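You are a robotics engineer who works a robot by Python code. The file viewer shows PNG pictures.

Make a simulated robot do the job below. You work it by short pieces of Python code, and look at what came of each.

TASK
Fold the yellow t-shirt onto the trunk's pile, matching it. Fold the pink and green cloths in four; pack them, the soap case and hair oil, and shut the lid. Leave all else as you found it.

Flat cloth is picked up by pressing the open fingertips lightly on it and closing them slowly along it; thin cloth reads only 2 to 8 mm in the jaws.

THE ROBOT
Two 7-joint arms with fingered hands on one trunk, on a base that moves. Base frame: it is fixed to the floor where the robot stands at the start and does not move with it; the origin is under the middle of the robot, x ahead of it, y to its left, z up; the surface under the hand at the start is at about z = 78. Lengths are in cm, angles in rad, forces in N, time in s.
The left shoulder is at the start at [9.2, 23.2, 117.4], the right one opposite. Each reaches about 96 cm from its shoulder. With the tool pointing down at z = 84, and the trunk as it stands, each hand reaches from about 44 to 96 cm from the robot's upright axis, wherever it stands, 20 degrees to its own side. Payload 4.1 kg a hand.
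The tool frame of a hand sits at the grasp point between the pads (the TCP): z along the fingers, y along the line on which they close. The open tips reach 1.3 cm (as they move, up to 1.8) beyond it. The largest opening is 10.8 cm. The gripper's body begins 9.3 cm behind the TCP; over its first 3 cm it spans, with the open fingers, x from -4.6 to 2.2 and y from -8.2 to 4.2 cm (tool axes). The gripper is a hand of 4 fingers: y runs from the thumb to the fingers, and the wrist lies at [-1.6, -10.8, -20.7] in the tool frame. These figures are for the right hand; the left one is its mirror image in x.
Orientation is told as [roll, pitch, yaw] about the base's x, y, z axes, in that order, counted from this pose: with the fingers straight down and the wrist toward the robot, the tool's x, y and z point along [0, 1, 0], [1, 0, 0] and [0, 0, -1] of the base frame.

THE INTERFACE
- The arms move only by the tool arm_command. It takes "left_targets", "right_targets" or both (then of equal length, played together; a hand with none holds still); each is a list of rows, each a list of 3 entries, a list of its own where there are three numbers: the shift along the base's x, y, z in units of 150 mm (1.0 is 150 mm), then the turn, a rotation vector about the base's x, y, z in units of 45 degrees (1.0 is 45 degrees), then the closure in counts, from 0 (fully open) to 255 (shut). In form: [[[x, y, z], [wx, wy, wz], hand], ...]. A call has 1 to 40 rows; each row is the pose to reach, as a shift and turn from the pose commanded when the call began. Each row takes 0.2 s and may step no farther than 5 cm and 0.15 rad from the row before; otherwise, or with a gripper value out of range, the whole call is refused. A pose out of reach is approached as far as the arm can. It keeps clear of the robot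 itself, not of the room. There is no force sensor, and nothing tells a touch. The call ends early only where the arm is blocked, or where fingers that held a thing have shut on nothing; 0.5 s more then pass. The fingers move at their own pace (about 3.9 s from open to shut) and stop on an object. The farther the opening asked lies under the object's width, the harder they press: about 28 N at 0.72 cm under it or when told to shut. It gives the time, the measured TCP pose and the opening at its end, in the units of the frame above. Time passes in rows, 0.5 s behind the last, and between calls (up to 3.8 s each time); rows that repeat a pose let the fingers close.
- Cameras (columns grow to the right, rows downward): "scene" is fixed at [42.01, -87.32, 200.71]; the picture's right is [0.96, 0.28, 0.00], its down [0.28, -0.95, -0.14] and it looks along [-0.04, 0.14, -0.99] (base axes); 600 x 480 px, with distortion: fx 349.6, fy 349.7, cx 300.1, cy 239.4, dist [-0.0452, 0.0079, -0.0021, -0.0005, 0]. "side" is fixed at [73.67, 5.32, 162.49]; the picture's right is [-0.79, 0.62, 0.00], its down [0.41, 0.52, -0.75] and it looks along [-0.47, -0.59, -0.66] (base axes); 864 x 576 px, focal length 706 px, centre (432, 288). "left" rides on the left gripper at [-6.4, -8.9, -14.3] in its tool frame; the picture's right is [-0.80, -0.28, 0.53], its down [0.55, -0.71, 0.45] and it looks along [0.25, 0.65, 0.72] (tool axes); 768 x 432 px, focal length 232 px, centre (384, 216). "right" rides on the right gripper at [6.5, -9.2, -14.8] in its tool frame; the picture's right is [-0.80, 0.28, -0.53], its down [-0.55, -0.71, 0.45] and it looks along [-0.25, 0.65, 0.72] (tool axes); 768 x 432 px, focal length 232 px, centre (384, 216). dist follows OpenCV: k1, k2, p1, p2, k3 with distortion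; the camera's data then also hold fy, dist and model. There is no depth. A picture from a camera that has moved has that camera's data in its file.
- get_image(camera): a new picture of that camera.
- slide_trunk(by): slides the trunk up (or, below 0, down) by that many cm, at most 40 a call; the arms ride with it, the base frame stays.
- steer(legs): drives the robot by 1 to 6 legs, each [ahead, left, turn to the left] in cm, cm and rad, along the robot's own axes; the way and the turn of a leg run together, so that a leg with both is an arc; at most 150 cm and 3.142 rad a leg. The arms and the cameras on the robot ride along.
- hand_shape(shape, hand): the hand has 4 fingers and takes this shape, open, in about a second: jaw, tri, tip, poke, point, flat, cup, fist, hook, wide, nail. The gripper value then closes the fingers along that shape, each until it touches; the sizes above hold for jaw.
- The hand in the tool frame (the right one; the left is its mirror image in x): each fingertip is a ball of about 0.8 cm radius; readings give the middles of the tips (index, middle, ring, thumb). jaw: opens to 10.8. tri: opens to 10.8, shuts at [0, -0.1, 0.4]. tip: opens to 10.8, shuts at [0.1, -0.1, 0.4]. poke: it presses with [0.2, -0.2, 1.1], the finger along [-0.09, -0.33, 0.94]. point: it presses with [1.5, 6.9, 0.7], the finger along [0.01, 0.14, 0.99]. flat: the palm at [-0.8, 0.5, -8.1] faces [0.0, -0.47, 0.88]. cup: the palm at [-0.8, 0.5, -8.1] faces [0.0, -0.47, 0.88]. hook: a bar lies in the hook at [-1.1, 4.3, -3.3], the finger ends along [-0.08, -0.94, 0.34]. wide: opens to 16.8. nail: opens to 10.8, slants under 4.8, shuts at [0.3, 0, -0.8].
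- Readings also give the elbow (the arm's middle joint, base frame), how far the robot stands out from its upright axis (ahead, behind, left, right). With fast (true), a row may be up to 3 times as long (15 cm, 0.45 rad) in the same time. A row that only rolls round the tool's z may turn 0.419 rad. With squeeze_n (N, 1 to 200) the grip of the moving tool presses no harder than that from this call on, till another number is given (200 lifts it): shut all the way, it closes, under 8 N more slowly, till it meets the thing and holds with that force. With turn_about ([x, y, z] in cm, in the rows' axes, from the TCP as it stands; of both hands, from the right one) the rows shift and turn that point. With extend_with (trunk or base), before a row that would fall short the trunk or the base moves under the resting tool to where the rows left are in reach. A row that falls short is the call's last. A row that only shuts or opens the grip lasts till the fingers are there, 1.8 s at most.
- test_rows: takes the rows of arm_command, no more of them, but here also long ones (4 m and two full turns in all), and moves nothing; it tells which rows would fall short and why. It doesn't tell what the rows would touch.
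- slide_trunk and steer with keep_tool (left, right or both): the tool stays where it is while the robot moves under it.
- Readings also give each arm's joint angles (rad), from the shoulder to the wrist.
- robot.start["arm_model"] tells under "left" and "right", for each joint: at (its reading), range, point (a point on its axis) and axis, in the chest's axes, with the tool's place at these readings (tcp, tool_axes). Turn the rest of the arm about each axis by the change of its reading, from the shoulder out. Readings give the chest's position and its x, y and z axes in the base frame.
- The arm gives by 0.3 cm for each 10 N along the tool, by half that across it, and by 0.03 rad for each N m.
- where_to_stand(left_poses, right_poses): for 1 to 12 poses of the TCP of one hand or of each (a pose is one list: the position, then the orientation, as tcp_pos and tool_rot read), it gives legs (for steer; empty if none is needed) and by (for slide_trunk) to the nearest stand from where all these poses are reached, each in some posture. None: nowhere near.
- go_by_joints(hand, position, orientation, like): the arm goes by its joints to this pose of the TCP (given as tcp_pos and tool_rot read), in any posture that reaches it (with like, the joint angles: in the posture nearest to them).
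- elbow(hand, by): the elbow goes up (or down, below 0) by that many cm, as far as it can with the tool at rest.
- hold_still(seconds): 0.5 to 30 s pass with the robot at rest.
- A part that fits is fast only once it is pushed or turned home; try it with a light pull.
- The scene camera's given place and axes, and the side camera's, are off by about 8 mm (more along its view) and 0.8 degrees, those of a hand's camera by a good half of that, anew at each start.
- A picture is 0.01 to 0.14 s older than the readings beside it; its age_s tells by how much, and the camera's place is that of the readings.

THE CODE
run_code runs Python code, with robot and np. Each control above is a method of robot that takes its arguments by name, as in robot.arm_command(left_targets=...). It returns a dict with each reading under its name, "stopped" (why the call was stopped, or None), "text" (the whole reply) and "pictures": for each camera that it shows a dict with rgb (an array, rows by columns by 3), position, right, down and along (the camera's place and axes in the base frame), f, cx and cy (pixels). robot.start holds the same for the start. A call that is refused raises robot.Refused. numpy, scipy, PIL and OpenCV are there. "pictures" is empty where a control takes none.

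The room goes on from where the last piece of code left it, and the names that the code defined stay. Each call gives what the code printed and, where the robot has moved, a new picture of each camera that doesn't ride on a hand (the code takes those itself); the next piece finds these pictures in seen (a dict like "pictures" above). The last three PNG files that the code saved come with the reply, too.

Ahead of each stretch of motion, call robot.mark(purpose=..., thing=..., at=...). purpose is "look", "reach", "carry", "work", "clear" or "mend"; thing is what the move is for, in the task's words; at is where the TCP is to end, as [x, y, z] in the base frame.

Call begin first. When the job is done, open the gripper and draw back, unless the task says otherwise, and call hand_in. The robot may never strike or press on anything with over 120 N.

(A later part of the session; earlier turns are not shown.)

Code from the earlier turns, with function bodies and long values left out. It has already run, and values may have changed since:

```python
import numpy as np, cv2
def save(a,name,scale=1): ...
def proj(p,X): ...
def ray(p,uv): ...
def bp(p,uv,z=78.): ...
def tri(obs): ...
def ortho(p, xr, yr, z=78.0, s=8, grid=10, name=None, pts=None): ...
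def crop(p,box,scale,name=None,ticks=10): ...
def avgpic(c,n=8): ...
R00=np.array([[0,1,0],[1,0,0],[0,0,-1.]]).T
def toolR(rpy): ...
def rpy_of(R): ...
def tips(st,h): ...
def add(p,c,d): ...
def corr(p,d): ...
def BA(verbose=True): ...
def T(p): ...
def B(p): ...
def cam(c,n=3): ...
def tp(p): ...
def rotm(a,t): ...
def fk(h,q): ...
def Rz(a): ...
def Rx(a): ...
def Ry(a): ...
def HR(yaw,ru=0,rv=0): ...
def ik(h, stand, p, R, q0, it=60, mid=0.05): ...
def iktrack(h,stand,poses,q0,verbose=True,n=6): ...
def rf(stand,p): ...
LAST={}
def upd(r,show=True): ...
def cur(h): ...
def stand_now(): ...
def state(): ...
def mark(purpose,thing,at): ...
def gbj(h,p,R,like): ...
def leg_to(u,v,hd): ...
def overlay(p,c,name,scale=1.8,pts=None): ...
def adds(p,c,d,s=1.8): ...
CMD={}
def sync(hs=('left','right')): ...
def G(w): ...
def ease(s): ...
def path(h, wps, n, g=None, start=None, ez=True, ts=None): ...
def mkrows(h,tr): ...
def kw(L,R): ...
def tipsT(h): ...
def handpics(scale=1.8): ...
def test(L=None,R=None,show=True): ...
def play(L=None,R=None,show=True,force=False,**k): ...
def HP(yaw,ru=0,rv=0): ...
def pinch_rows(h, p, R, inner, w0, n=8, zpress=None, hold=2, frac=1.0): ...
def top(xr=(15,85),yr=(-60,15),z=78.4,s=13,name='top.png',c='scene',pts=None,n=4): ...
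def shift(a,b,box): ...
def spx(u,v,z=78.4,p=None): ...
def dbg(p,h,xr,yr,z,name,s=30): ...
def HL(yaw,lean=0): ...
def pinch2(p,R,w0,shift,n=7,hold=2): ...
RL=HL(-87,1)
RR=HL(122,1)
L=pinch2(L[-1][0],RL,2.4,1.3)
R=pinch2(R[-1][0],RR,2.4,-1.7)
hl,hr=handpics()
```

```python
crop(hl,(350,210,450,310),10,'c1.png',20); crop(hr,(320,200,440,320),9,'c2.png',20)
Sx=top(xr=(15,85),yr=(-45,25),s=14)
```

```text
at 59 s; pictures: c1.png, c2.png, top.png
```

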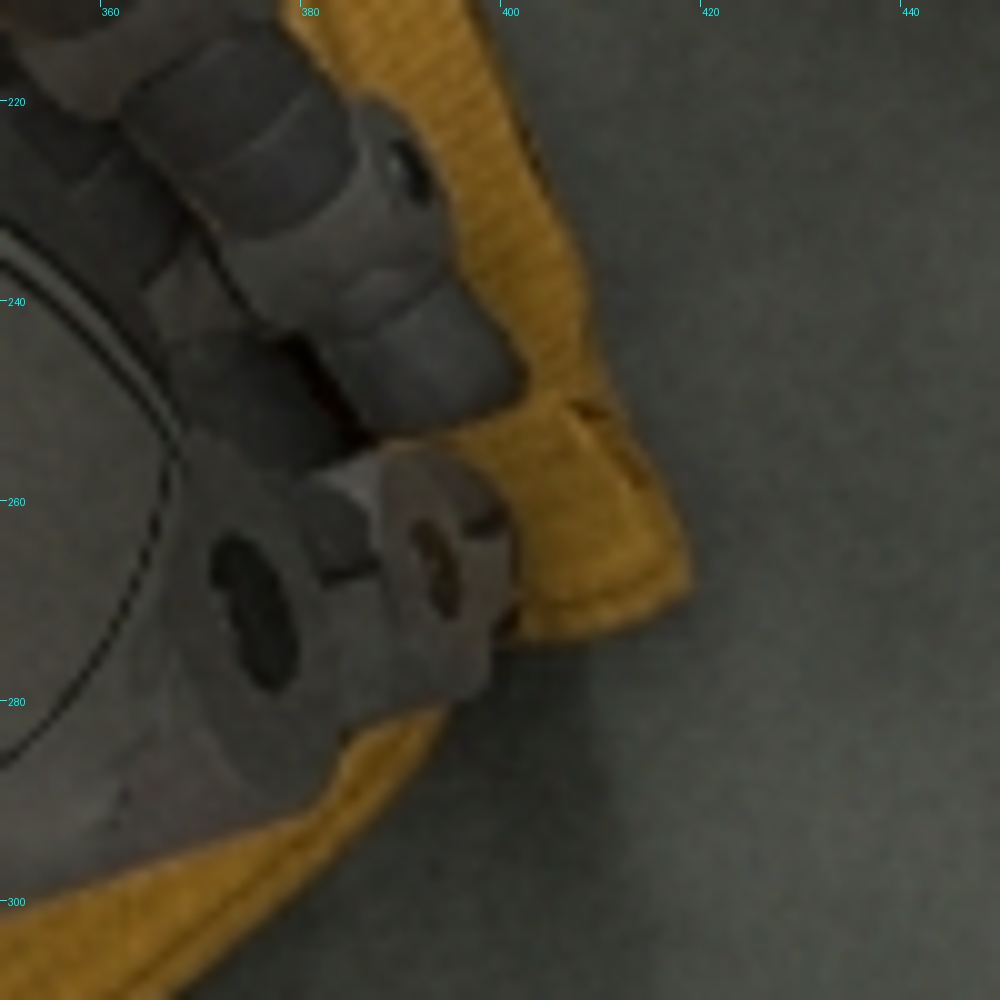

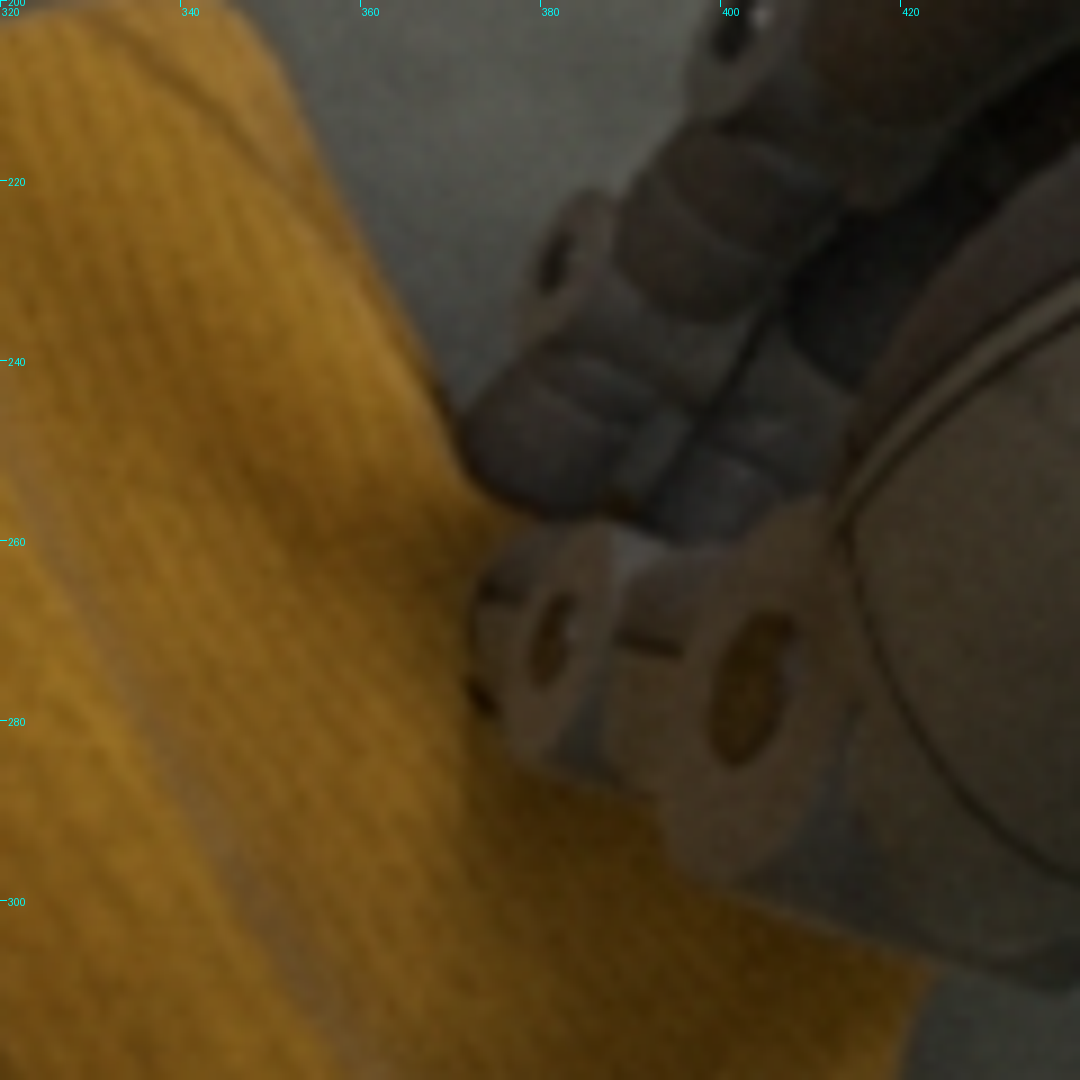

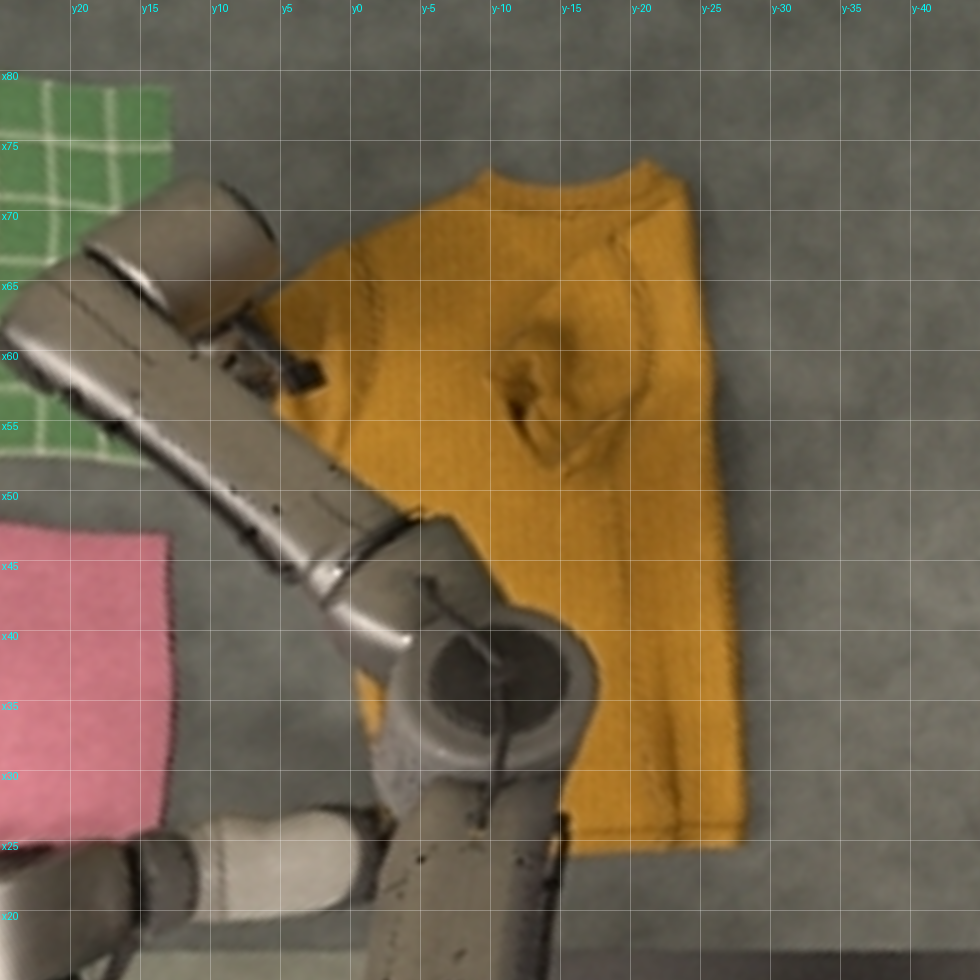

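```python
L=path('left',[((25.7,-4.6,80.6),HL(-87,-4)),((25.8,-5.9,82.3),HL(-87,-10))],5)
R=path('right',[((58.8,4.2,82),HL(119,3)),((59,1.5,86),HL(112,7))],5)
play(L,R)
hl,hr=handpics()
```

```text
t 61.0 stopped None stand [ -4.5  -10.64  14.96 130.05]
  left [25.79 -6.03 82.34] rpy [ -0.2  10.1 -87.3] w 0.76 q [ 0.75  0.53 -1.57  2.24  0.67 -1.13  0.09] elb [ 19.  34. 106.]
  right [59.05  1.35 86.04] rpy [  0.1  -7.1 112.1] w 0.65 q [ 0.72  0.34 -0.53  1.35  1.33 -1.4  -1.06] elb [ 38. -32. 105.]
   left meas-cmd [-0.01 -0.13  0.04] tips [[-0.79, 1.0, 0.35], [0.91, 0.83, 0.3], [2.7, 0.56, 0.02], [-0.19, -0.49, 0.13]]
   right meas-cmd [ 0.05 -0.15  0.04] tips [[0.78, 1.01, 0.4], [-1.04, 0.83, 0.37], [-2.73, 0.62, 0.0], [0.19, -0.49, 0.13]]
at 61 s; pictures: scene, side, hl.png, hr.png
```

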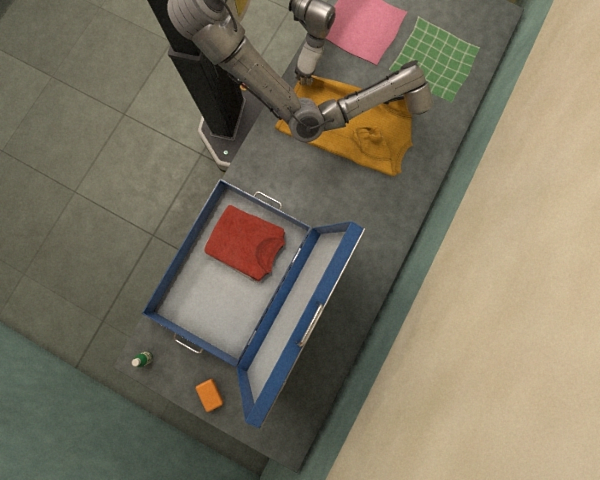

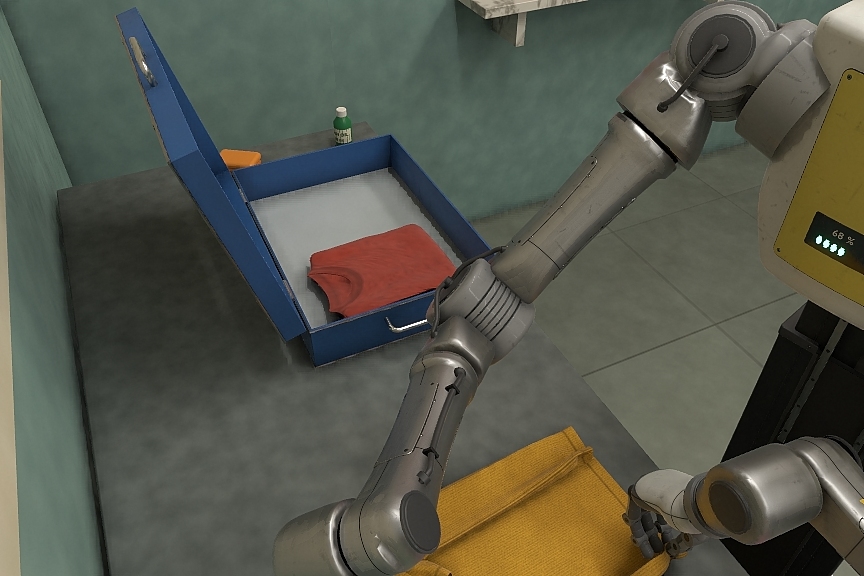

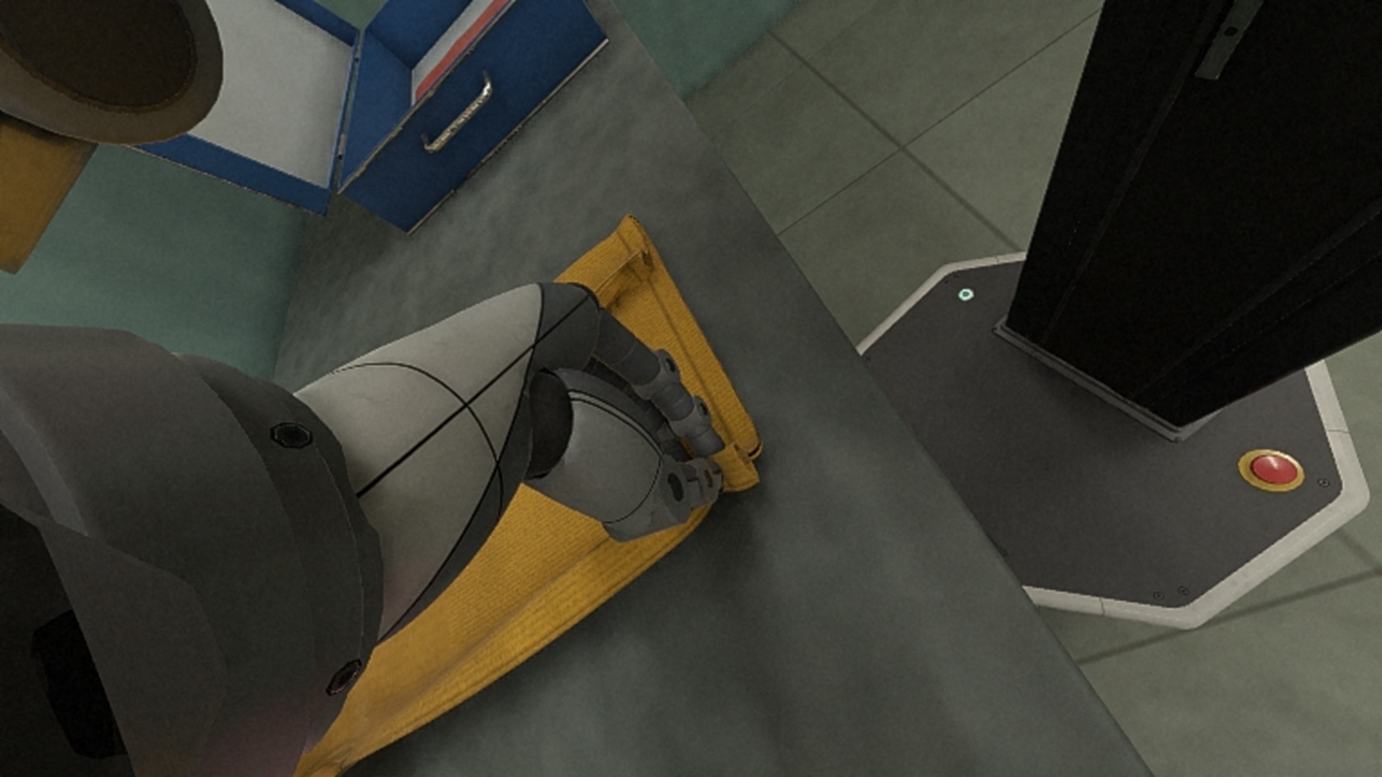

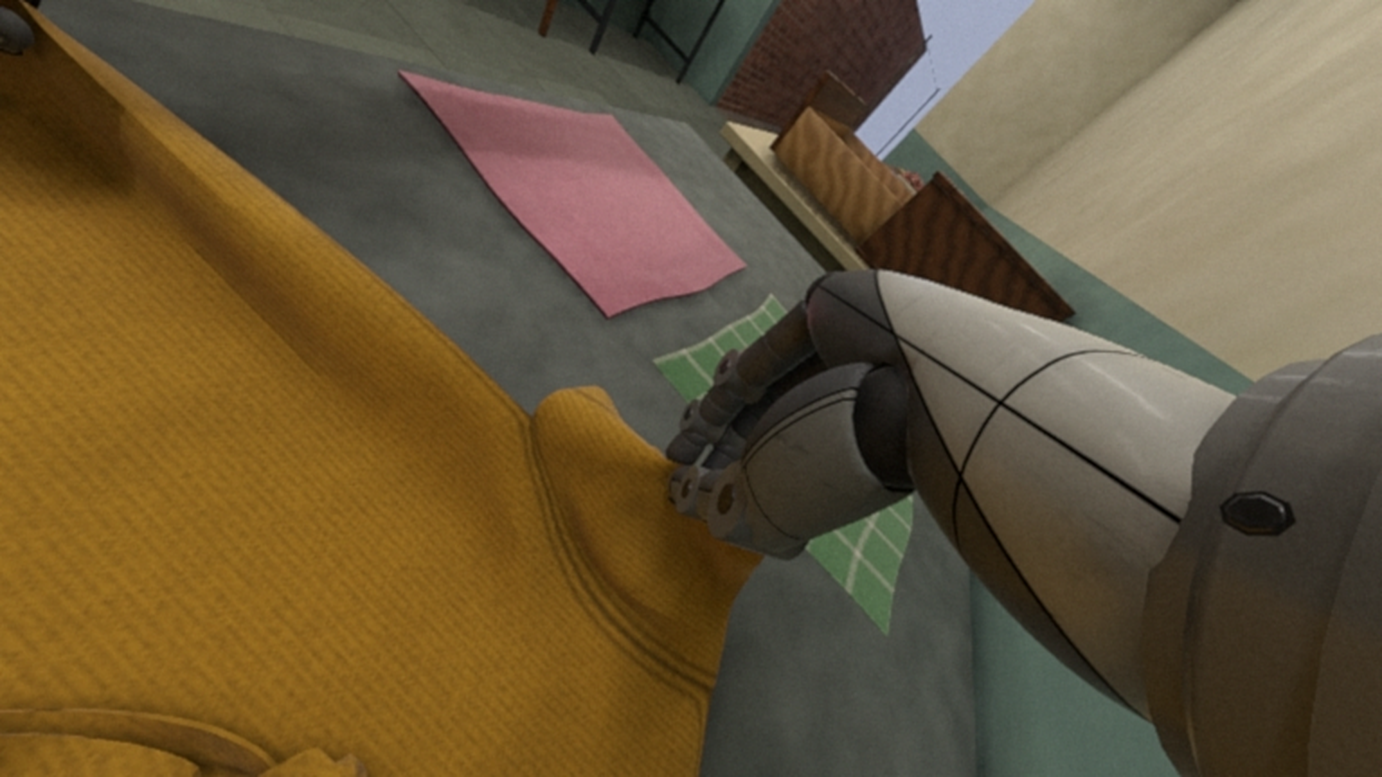

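```python
L=path('left',[((26,-9,84),HL(-87,-24)),((26.2,-12.3,83.4),HL(-87,-38)),((26.3,-14,81.8),HL(-87,-48))],14)
R=path('right',[((59.4,-6,90),HL(95,16)),((60,-13.5,88.3),HL(80,27)),((60.4,-18,83.8),HL(70,35))],14)
play(L,R)
hl,hr=handpics(); Sx=top(xr=(15,85),yr=(-45,25),s=14)
```

```text
t 65.1 stopped None stand [ -4.5  -10.64  14.96 130.05]
  left [ 26.34 -14.19  81.85] rpy [ -0.1  48.2 -87.1] w 0.76 q [ 0.98 -0.07 -1.68  1.78  0.96 -1.72  0.33] elb [ 28.  12. 107.]
  right [ 60.44 -18.2   83.77] rpy [  0.2 -35.   69.8] w 0.65 q [ 0.13  0.45 -0.01  1.67  1.49 -1.   -1.09] elb [ 21. -45.  96.]
   left meas-cmd [ 0.04 -0.19  0.05] tips [[-0.79, 1.0, 0.35], [0.91, 0.83, 0.3], [2.7, 0.56, 0.02], [-0.19, -0.49, 0.13]]
   right meas-cmd [ 0.04 -0.2  -0.03] tips [[0.78, 1.01, 0.4], [-1.04, 0.83, 0.37], [-2.73, 0.62, 0.0], [0.19, -0.49, 0.13]]
at 65 s; pictures: scene, side, hl.png, hr.png, top.png
```

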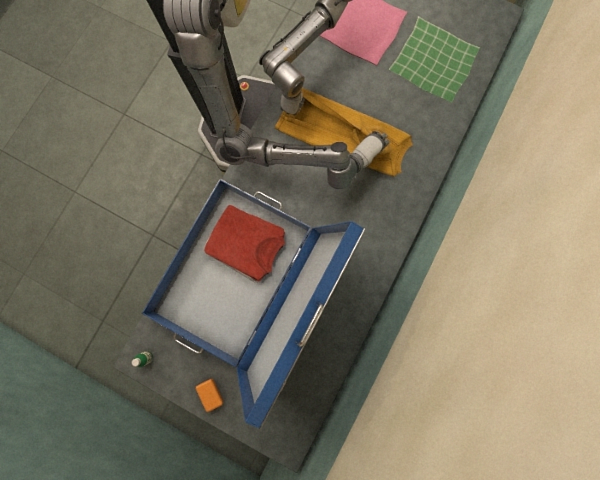

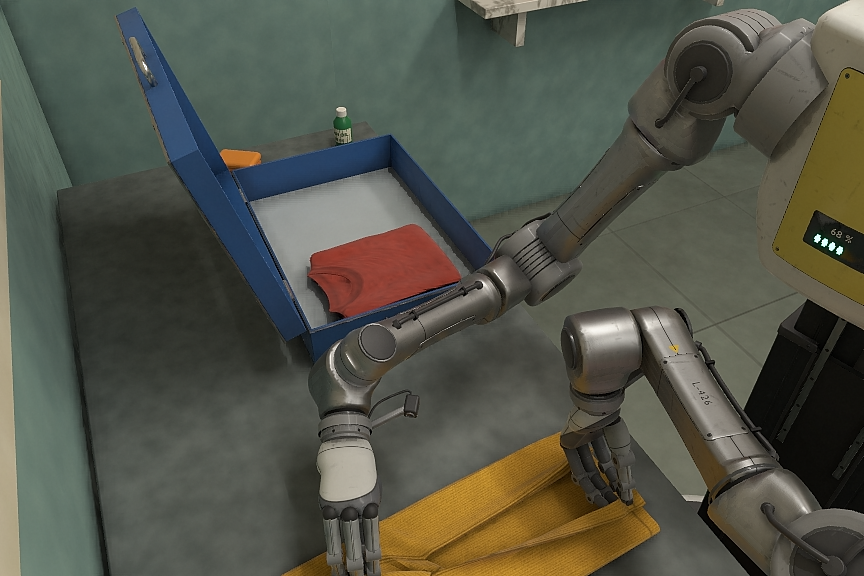

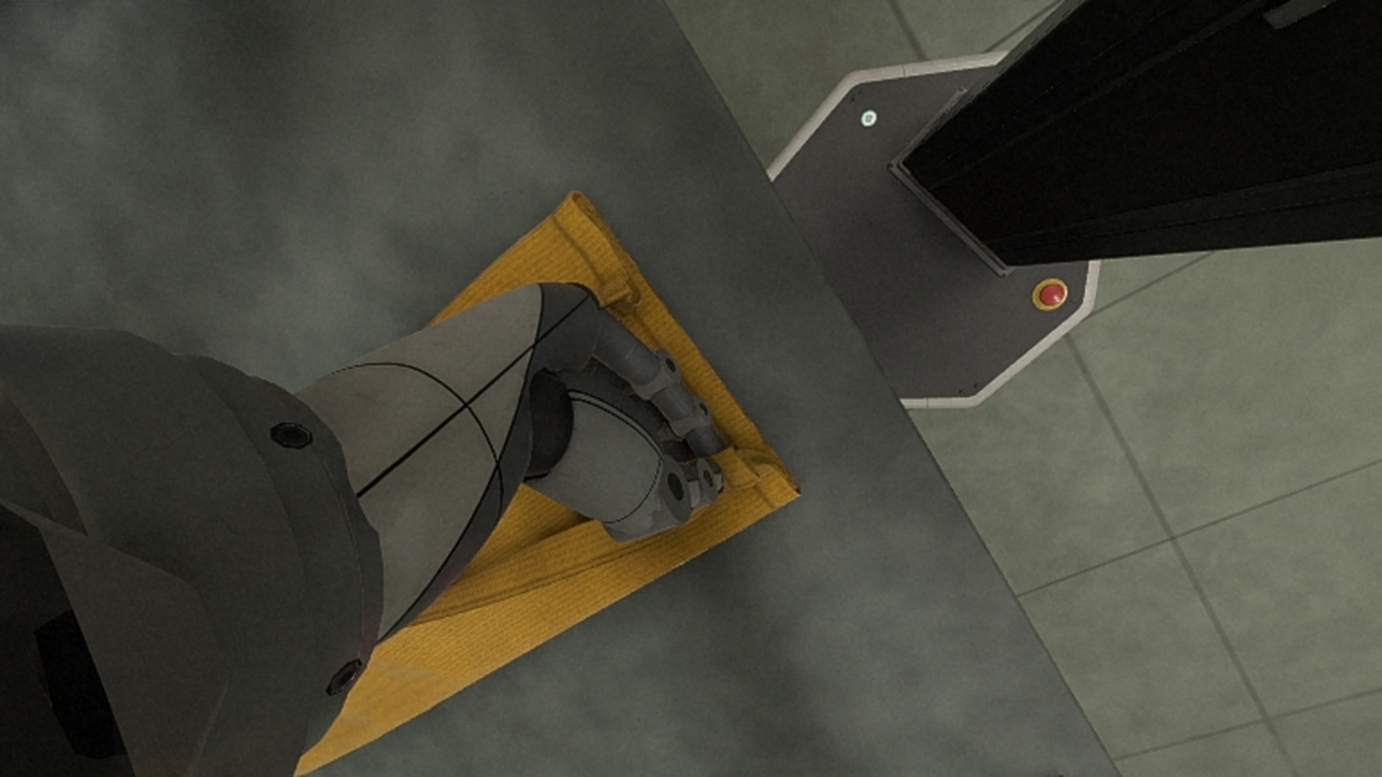

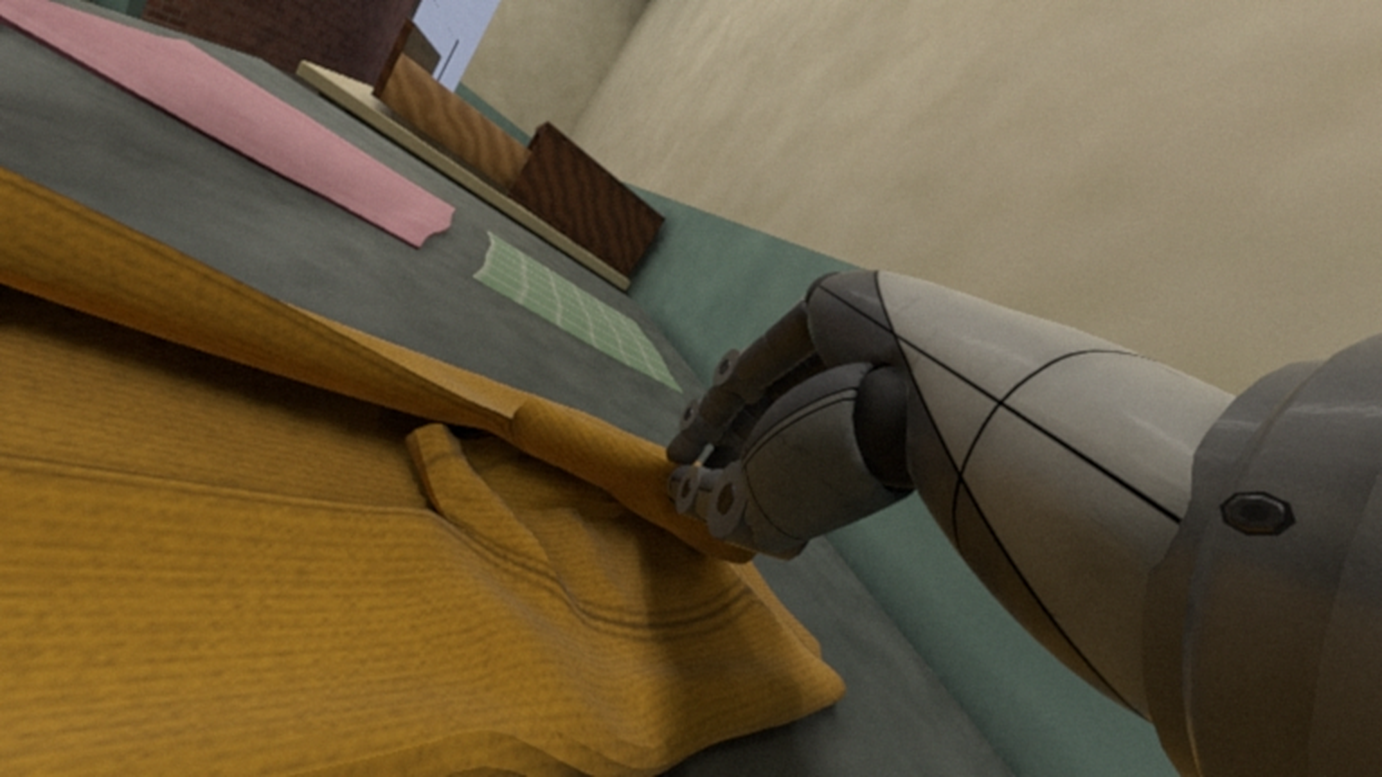

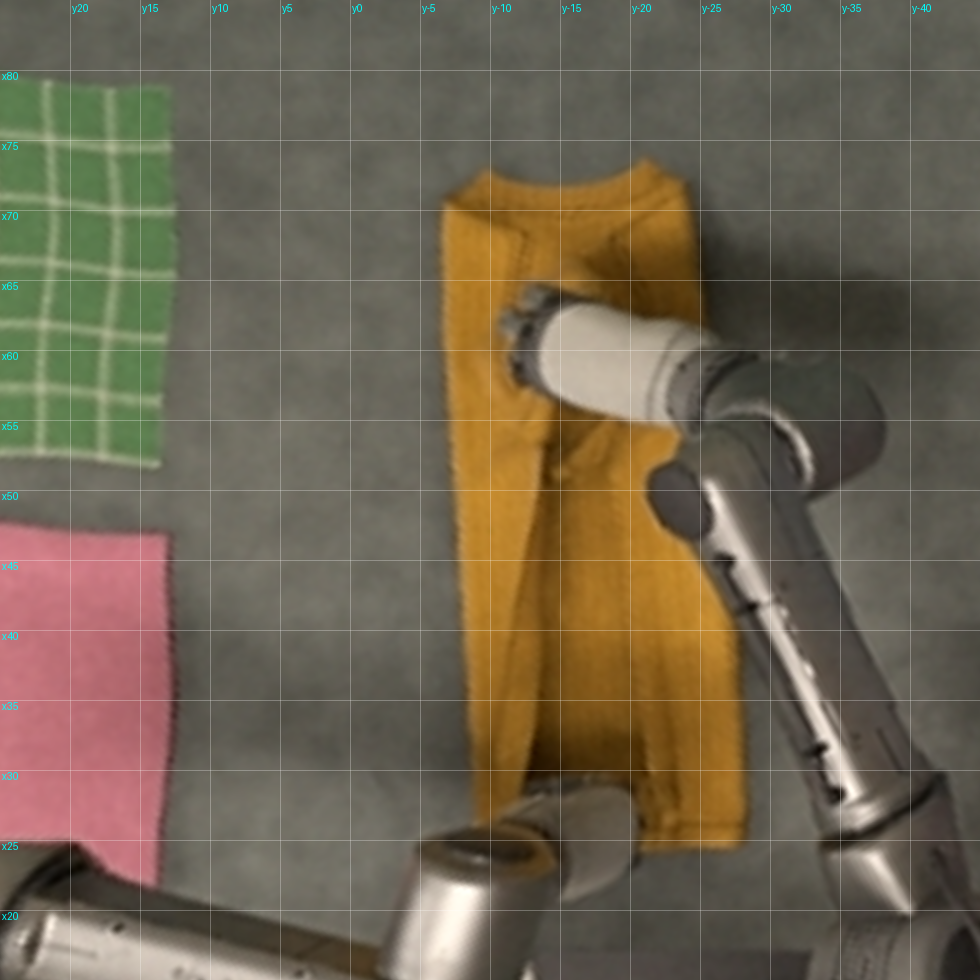

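```python
RL=CMD['left'][1]; RR=CMD['right'][1]
L=path('left',[((26.3,-14.2,81.2),RL)],4); R=path('right',[((60.3,-16.3,82.6),RR)],4)
play(L,R,show=False)
mark('clear','yellow t-shirt',(58,-22,90))
pl=L[-1][0]; pr=R[-1][0]
L=path('left',[(pl-RL[:,1]*.8,RL)],4,G(2.6)); R=path('right',[(pr+RR[:,1]*.8,RR)],4,G(2.6))
L+=path('left',[(L[-1][0]-RL[:,2]*3,RL),(np.array((28,-16,88.5)),HL(-87,-20))],8,G(2.6),start=L[-1][:2])
R+=path('right',[(R[-1][0]-RR[:,2]*3,RR),(np.array((60,-22,89)),HL(75,15))],8,G(2.6),start=R[-1][:2])
play(L,R)
hl,hr=handpics(); Sx=top(xr=(15,85),yr=(-45,25),s=14)
```

```text
t 70.1 stopped None stand [ -4.5  -10.64  14.96 130.08]
  left [ 27.99 -16.11  88.49] rpy [  0.1  20.2 -87. ] w 2.44 q [ 1.04  0.18 -1.56  2.12  0.87 -1.37  0.35] elb [ 30.  21. 111.]
  right [ 60.06 -22.13  89.06] rpy [  0.1 -15.   75. ] w 2.54 q [ 0.23  0.64 -0.12  1.84  1.29 -1.21 -0.71] elb [ 26. -50. 101.]
   left meas-cmd [-0.01 -0.11 -0.01] tips [[-0.73, 2.02, 0.43], [0.99, 2.02, 0.29], [2.81, 2.12, 0.16], [0.11, -2.18, 0.3]]
   right meas-cmd [ 0.06 -0.13  0.06] tips [[0.76, 2.13, 0.41], [-1.04, 2.08, 0.36], [-2.65, 2.07, 0.03], [-0.13, -2.22, 0.36]]
at 70 s; pictures: scene, side, hl.png, hr.png, top.png
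```

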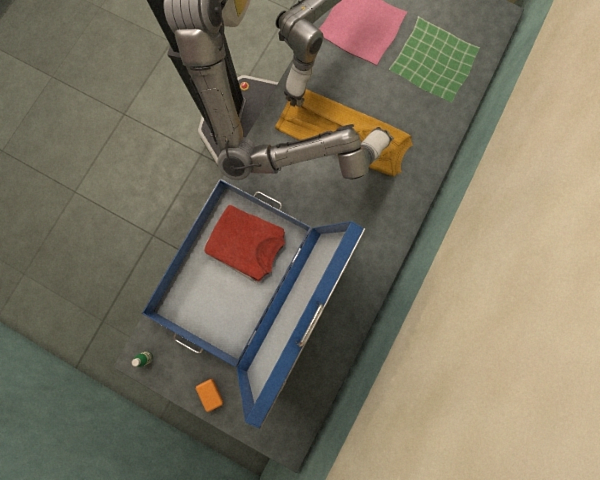

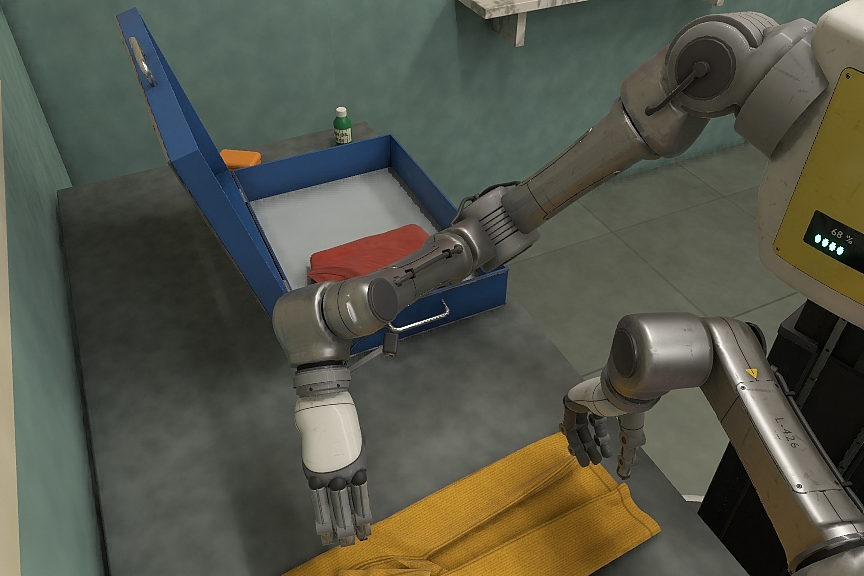

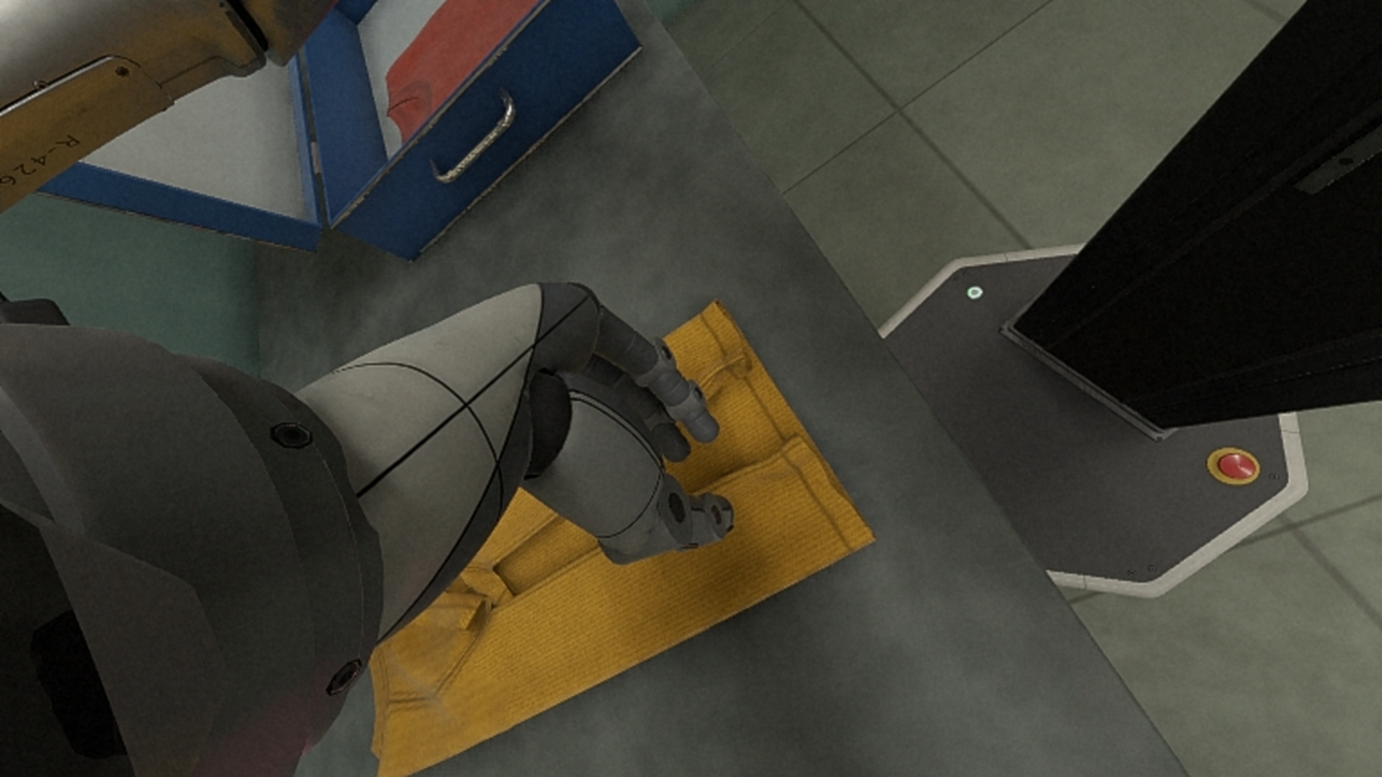

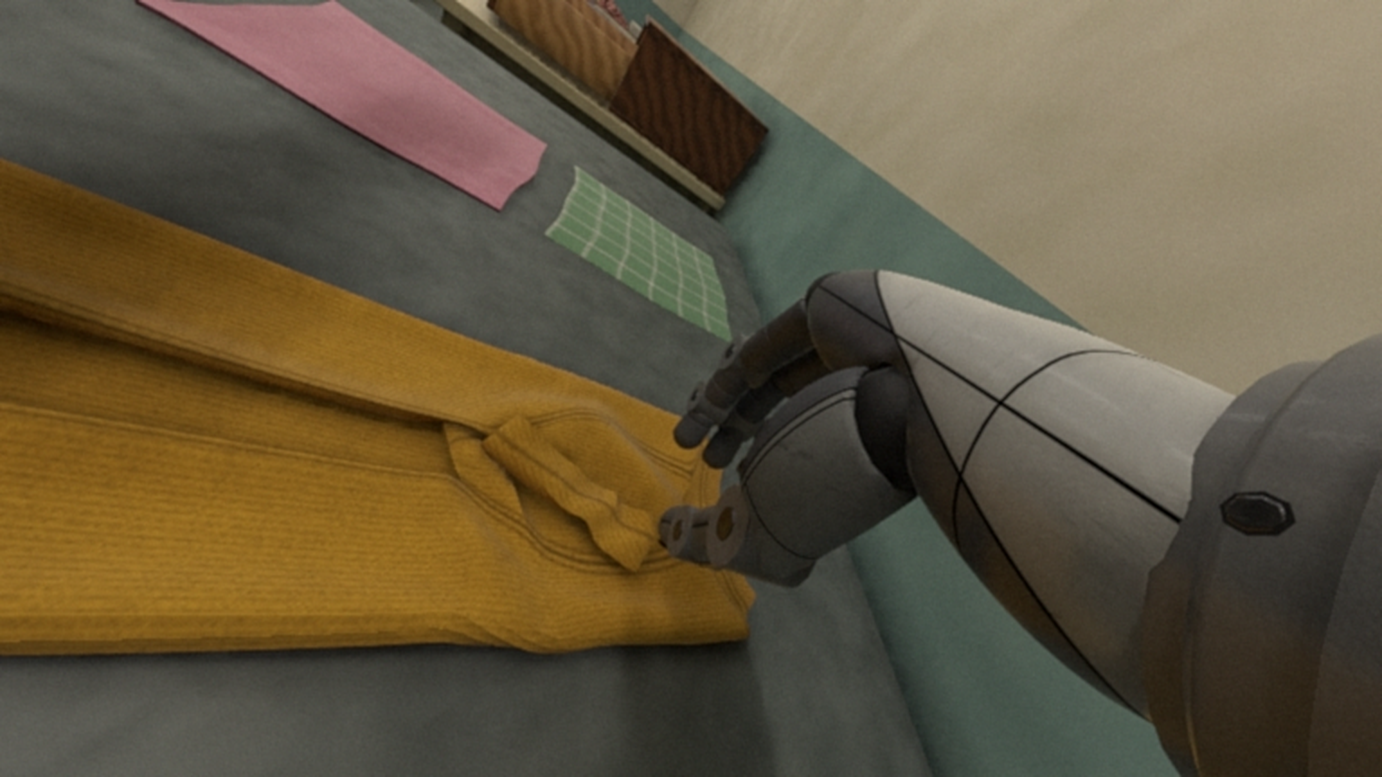

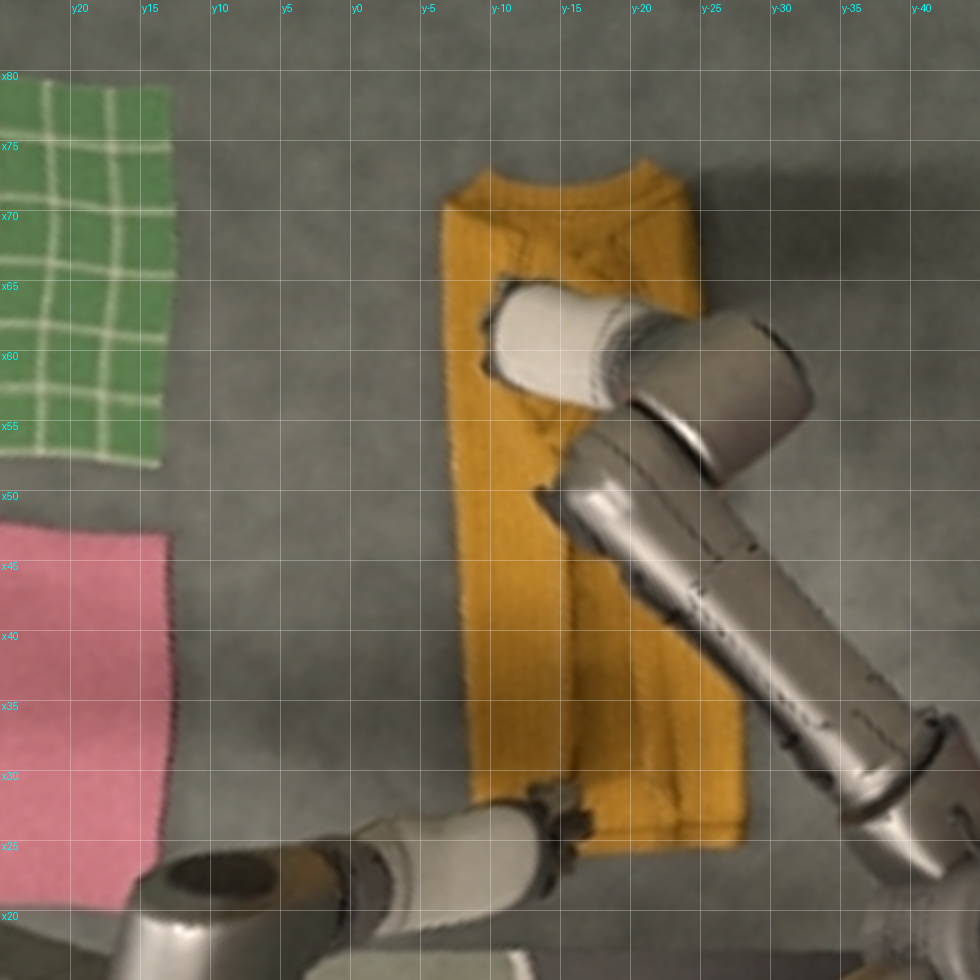

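```python
ortho(hl,(18,50),(-34,-2),z=78.6,s=28,grid=2,name='c1.png')
ortho(hr,(40,80),(-32,0),z=79.0,s=26,grid=2,name='c2.png')
AX=4.0
def HF(yaw,fw=0): return Rz(AX)@Ry(fw)@Rz(yaw)@R00     # fw>0: hand's body leans away from the robot
for s1,s2 in [((-10,-19,4,130),(2,-18,4,130))]:
    for h,sg in(('left',1),('right',-1)):
        o=iktrack(h,s1,[((26,-18.6+sg*7,86),HF(-sg*28,-5)),((26,-18.6+sg*7,79.4),HF(-sg*28,-5)),((33,-18+sg*7,91),HF(-sg*28,5)),((43,-17.4+sg*7,98),HF(-sg*28,15))],LAST[h+'_joint angles'])
        iktrack(h,s2,[((55,-16.5+sg*7,98),HF(-sg*28,15)),((64,-16+sg*7,91),HF(-sg*28,30)),((68.5,-15.6+sg*7,82),HF(-sg*28,40))],o[-1][0])
```

```text
left [ 26.  -11.6  86. ] err 0.00 margin 0.16 q [ 0.4   0.69 -1.48  2.36 -0.24 -1.42  1.18] elbow [  9.  27. 101.]
left [ 26.  -11.6  79.4] err 0.00 margin 0.35 q [ 0.32  0.67 -1.48  2.17 -0.32 -1.24  1.2 ] elbow [  6.  27. 100.]
left [ 33. -11.  91.] err 0.00 margin 0.15 q [ 0.6   0.71 -1.25  2.37  0.3  -1.45  1.13] elbow [ 17.  27. 106.]
left [ 43.  -10.4  98. ] err 0.00 margin 0.36 q [ 0.89  0.74 -1.06  2.15  0.88 -1.4   1.02] elbow [ 25.  26. 115.]
left [55.  -9.5 98. ] err 0.00 margin 0.36 q [ 0.92  0.75 -1.09  2.15  0.88 -1.38  1.04] elbow [ 37.  28. 116.]
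left [64. -9. 91.] err 0.00 margin 0.75 q [ 1.03  0.58 -1.12  1.55  1.25 -1.26  0.68] elbow [ 41.  21. 116.]
left [68.5 -8.6 82. ] err 0.00 margin 0.67 q [ 1.1   0.27 -1.14  0.78  1.47 -1.24  0.22] elbow [ 44.   9. 115.]
right [ 26.  -25.6  86. ] err 0.00 margin 0.12 q [-0.36  0.13 -0.72  2.39 -0.2  -1.31  0.05] elbow [-12. -46.  93.]
right [ 26.  -25.6  79.4] err 0.00 margin 0.30 q [-0.39  0.19 -0.71  2.21 -0.2  -1.09  0.11] elbow [-14. -48.  94.]
right [ 33. -25.  91.] err 0.00 margin 0.16 q [ 0.03  0.12 -0.58  2.36  0.08 -1.75  0.19] elbow [  3. -45.  92.]
right [ 43.  -24.4  98. ] err 0.00 margin 0.02 q [ 0.45  0.16 -0.39  2.13  0.47 -1.99  0.36] elbow [ 19. -45.  97.]
right [ 55.  -23.5  98. ] err 0.00 margin 0.10 q [ 0.49  0.3  -0.48  2.16  0.59 -1.91  0.49] elbow [ 33. -48.  99.]
right [ 64. -23.  91.] err 0.00 margin 0.31 q [ 0.7   0.34 -0.54  1.57  0.86 -1.7   0.41] elbow [ 40. -48. 104.]
right [ 68.5 -22.6  82. ] err 0.00 margin 0.53 q [ 0.91  0.24 -0.66  0.89  1.03 -1.47  0.15] elbow [ 44. -41. 109.]
at 70 s; pictures: c1.png, c2.png
```

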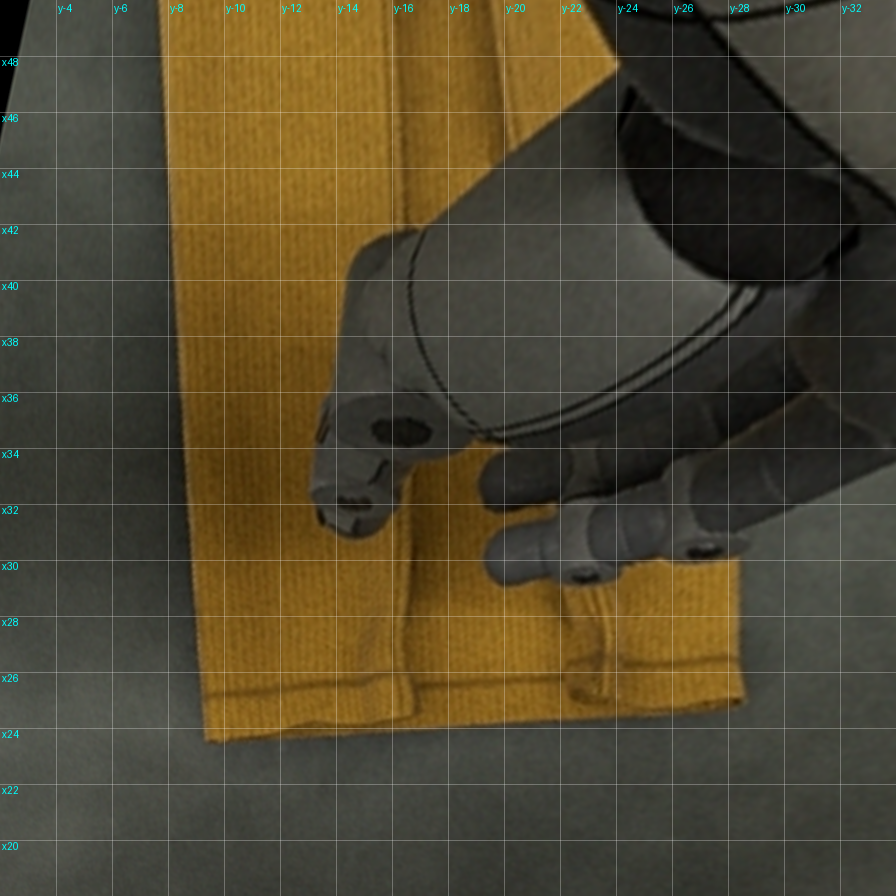

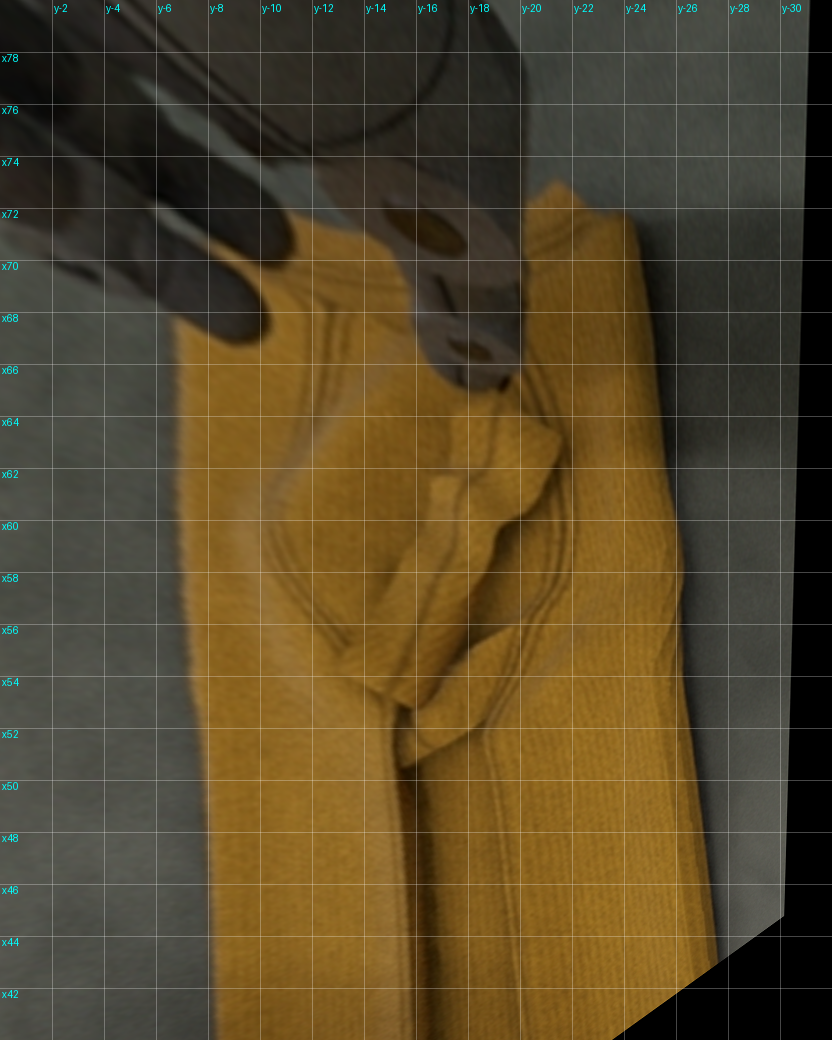

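```python
mark('reach','yellow t-shirt',(26,-25.8,79.3))
upd(robot.steer(legs=[leg_to(-10.5,-18.5,4)],keep_tool='both'))
if T(LAST['right_elbow'])[2]<106: upd(robot.elbow(hand='right',by=float(108-T(LAST['right_elbow'])[2])))
sync()
RL=HL(-24,6); RR=HL(32,6)
L=path('left',[((27,-12,86),HL(-45,0)),((25.45,-11.8,82),RL)],12,G(2.8)); L+=[L[-1]]*4
R=path('right',[((45,-27,88),HL(55,10)),((30,-26.5,85.5),HL(36,6)),((26.2,-25.85,82),RR)],16,G(2.8))
play(L,R)
print(tipsT('left'),tipsT('right'))
hl,hr=handpics()
dbg(hl,'left',(18,36),(-22,-4),78.5,'c1.png'); dbg(hr,'right',(18,36),(-34,-16),78.5,'c2.png')
```

```text
t 72.9 stopped None stand [-10.29 -18.82   4.36 130.02]
  left [ 28.   -15.94  88.54] rpy [ -0.2  20.2 -87.2] w 2.44 q [ 0.98  0.58 -1.48  2.25  0.9  -1.28  0.28] elb [ 27.  21. 113.]
  right [ 60.06 -21.84  89.03] rpy [  0.2 -15.1  75.2] w 2.54 q [ 0.63  0.37 -0.38  1.43  1.2  -1.18 -0.77] elb [ 25. -50. 103.]
t 74.0 stopped None stand [-10.29 -18.81   4.36 129.96]
  left [ 27.95 -15.98  88.56] rpy [ -0.2  20.2 -87.2] w 2.44 q [ 0.98  0.58 -1.48  2.25  0.9  -1.28  0.28] elb [ 27.  21. 113.]
  right [ 60.04 -21.89  89.08] rpy [  0.2 -15.1  75.1] w 2.54 q [ 0.74  0.58 -0.7   1.46  1.43 -0.92 -0.69] elb [ 28. -55. 108.]
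t 78.3 stopped None stand [-10.29 -18.81   4.36 130.02]
  left [ 25.46 -11.87  81.99] rpy [  0.1  -6.  -24.1] w 2.69 q [ 0.17  0.61 -1.3   2.23 -0.31 -1.23  1.01] elb [ 1. 26. 97.]
  right [ 26.18 -25.97  81.96] rpy [-0.1 -5.8 32.3] w 2.67 q [-0.24  0.45 -0.84  2.3  -0.17 -1.11  0.41] elb [ -8. -57.  95.]
   left meas-cmd [ 0.01 -0.07 -0.01] tips [[-0.75, 2.26, 0.4], [0.99, 2.18, 0.36], [2.79, 2.23, 0.12], [0.11, -2.18, 0.3]]
   right meas-cmd [-0.02 -0.12 -0.04] tips [[0.76, 2.13, 0.41], [-0.92, 2.09, 0.44], [-2.63, 2.23, -0.02], [-0.15, -2.33, 0.37]]
[[ 27.25 -13.49  81.83]
 [ 27.88 -11.87  81.86]
 [ 28.64 -10.24  82.11]
 [ 23.56 -10.9   81.46]] [[ 27.6  -24.17  81.77]
 [ 28.47 -25.61  81.73]
 [ 29.46 -27.01  82.21]
 [ 24.33 -27.32  81.36]]
at 78 s; pictures: scene, side, hr.png, c1.png, c2.png
```

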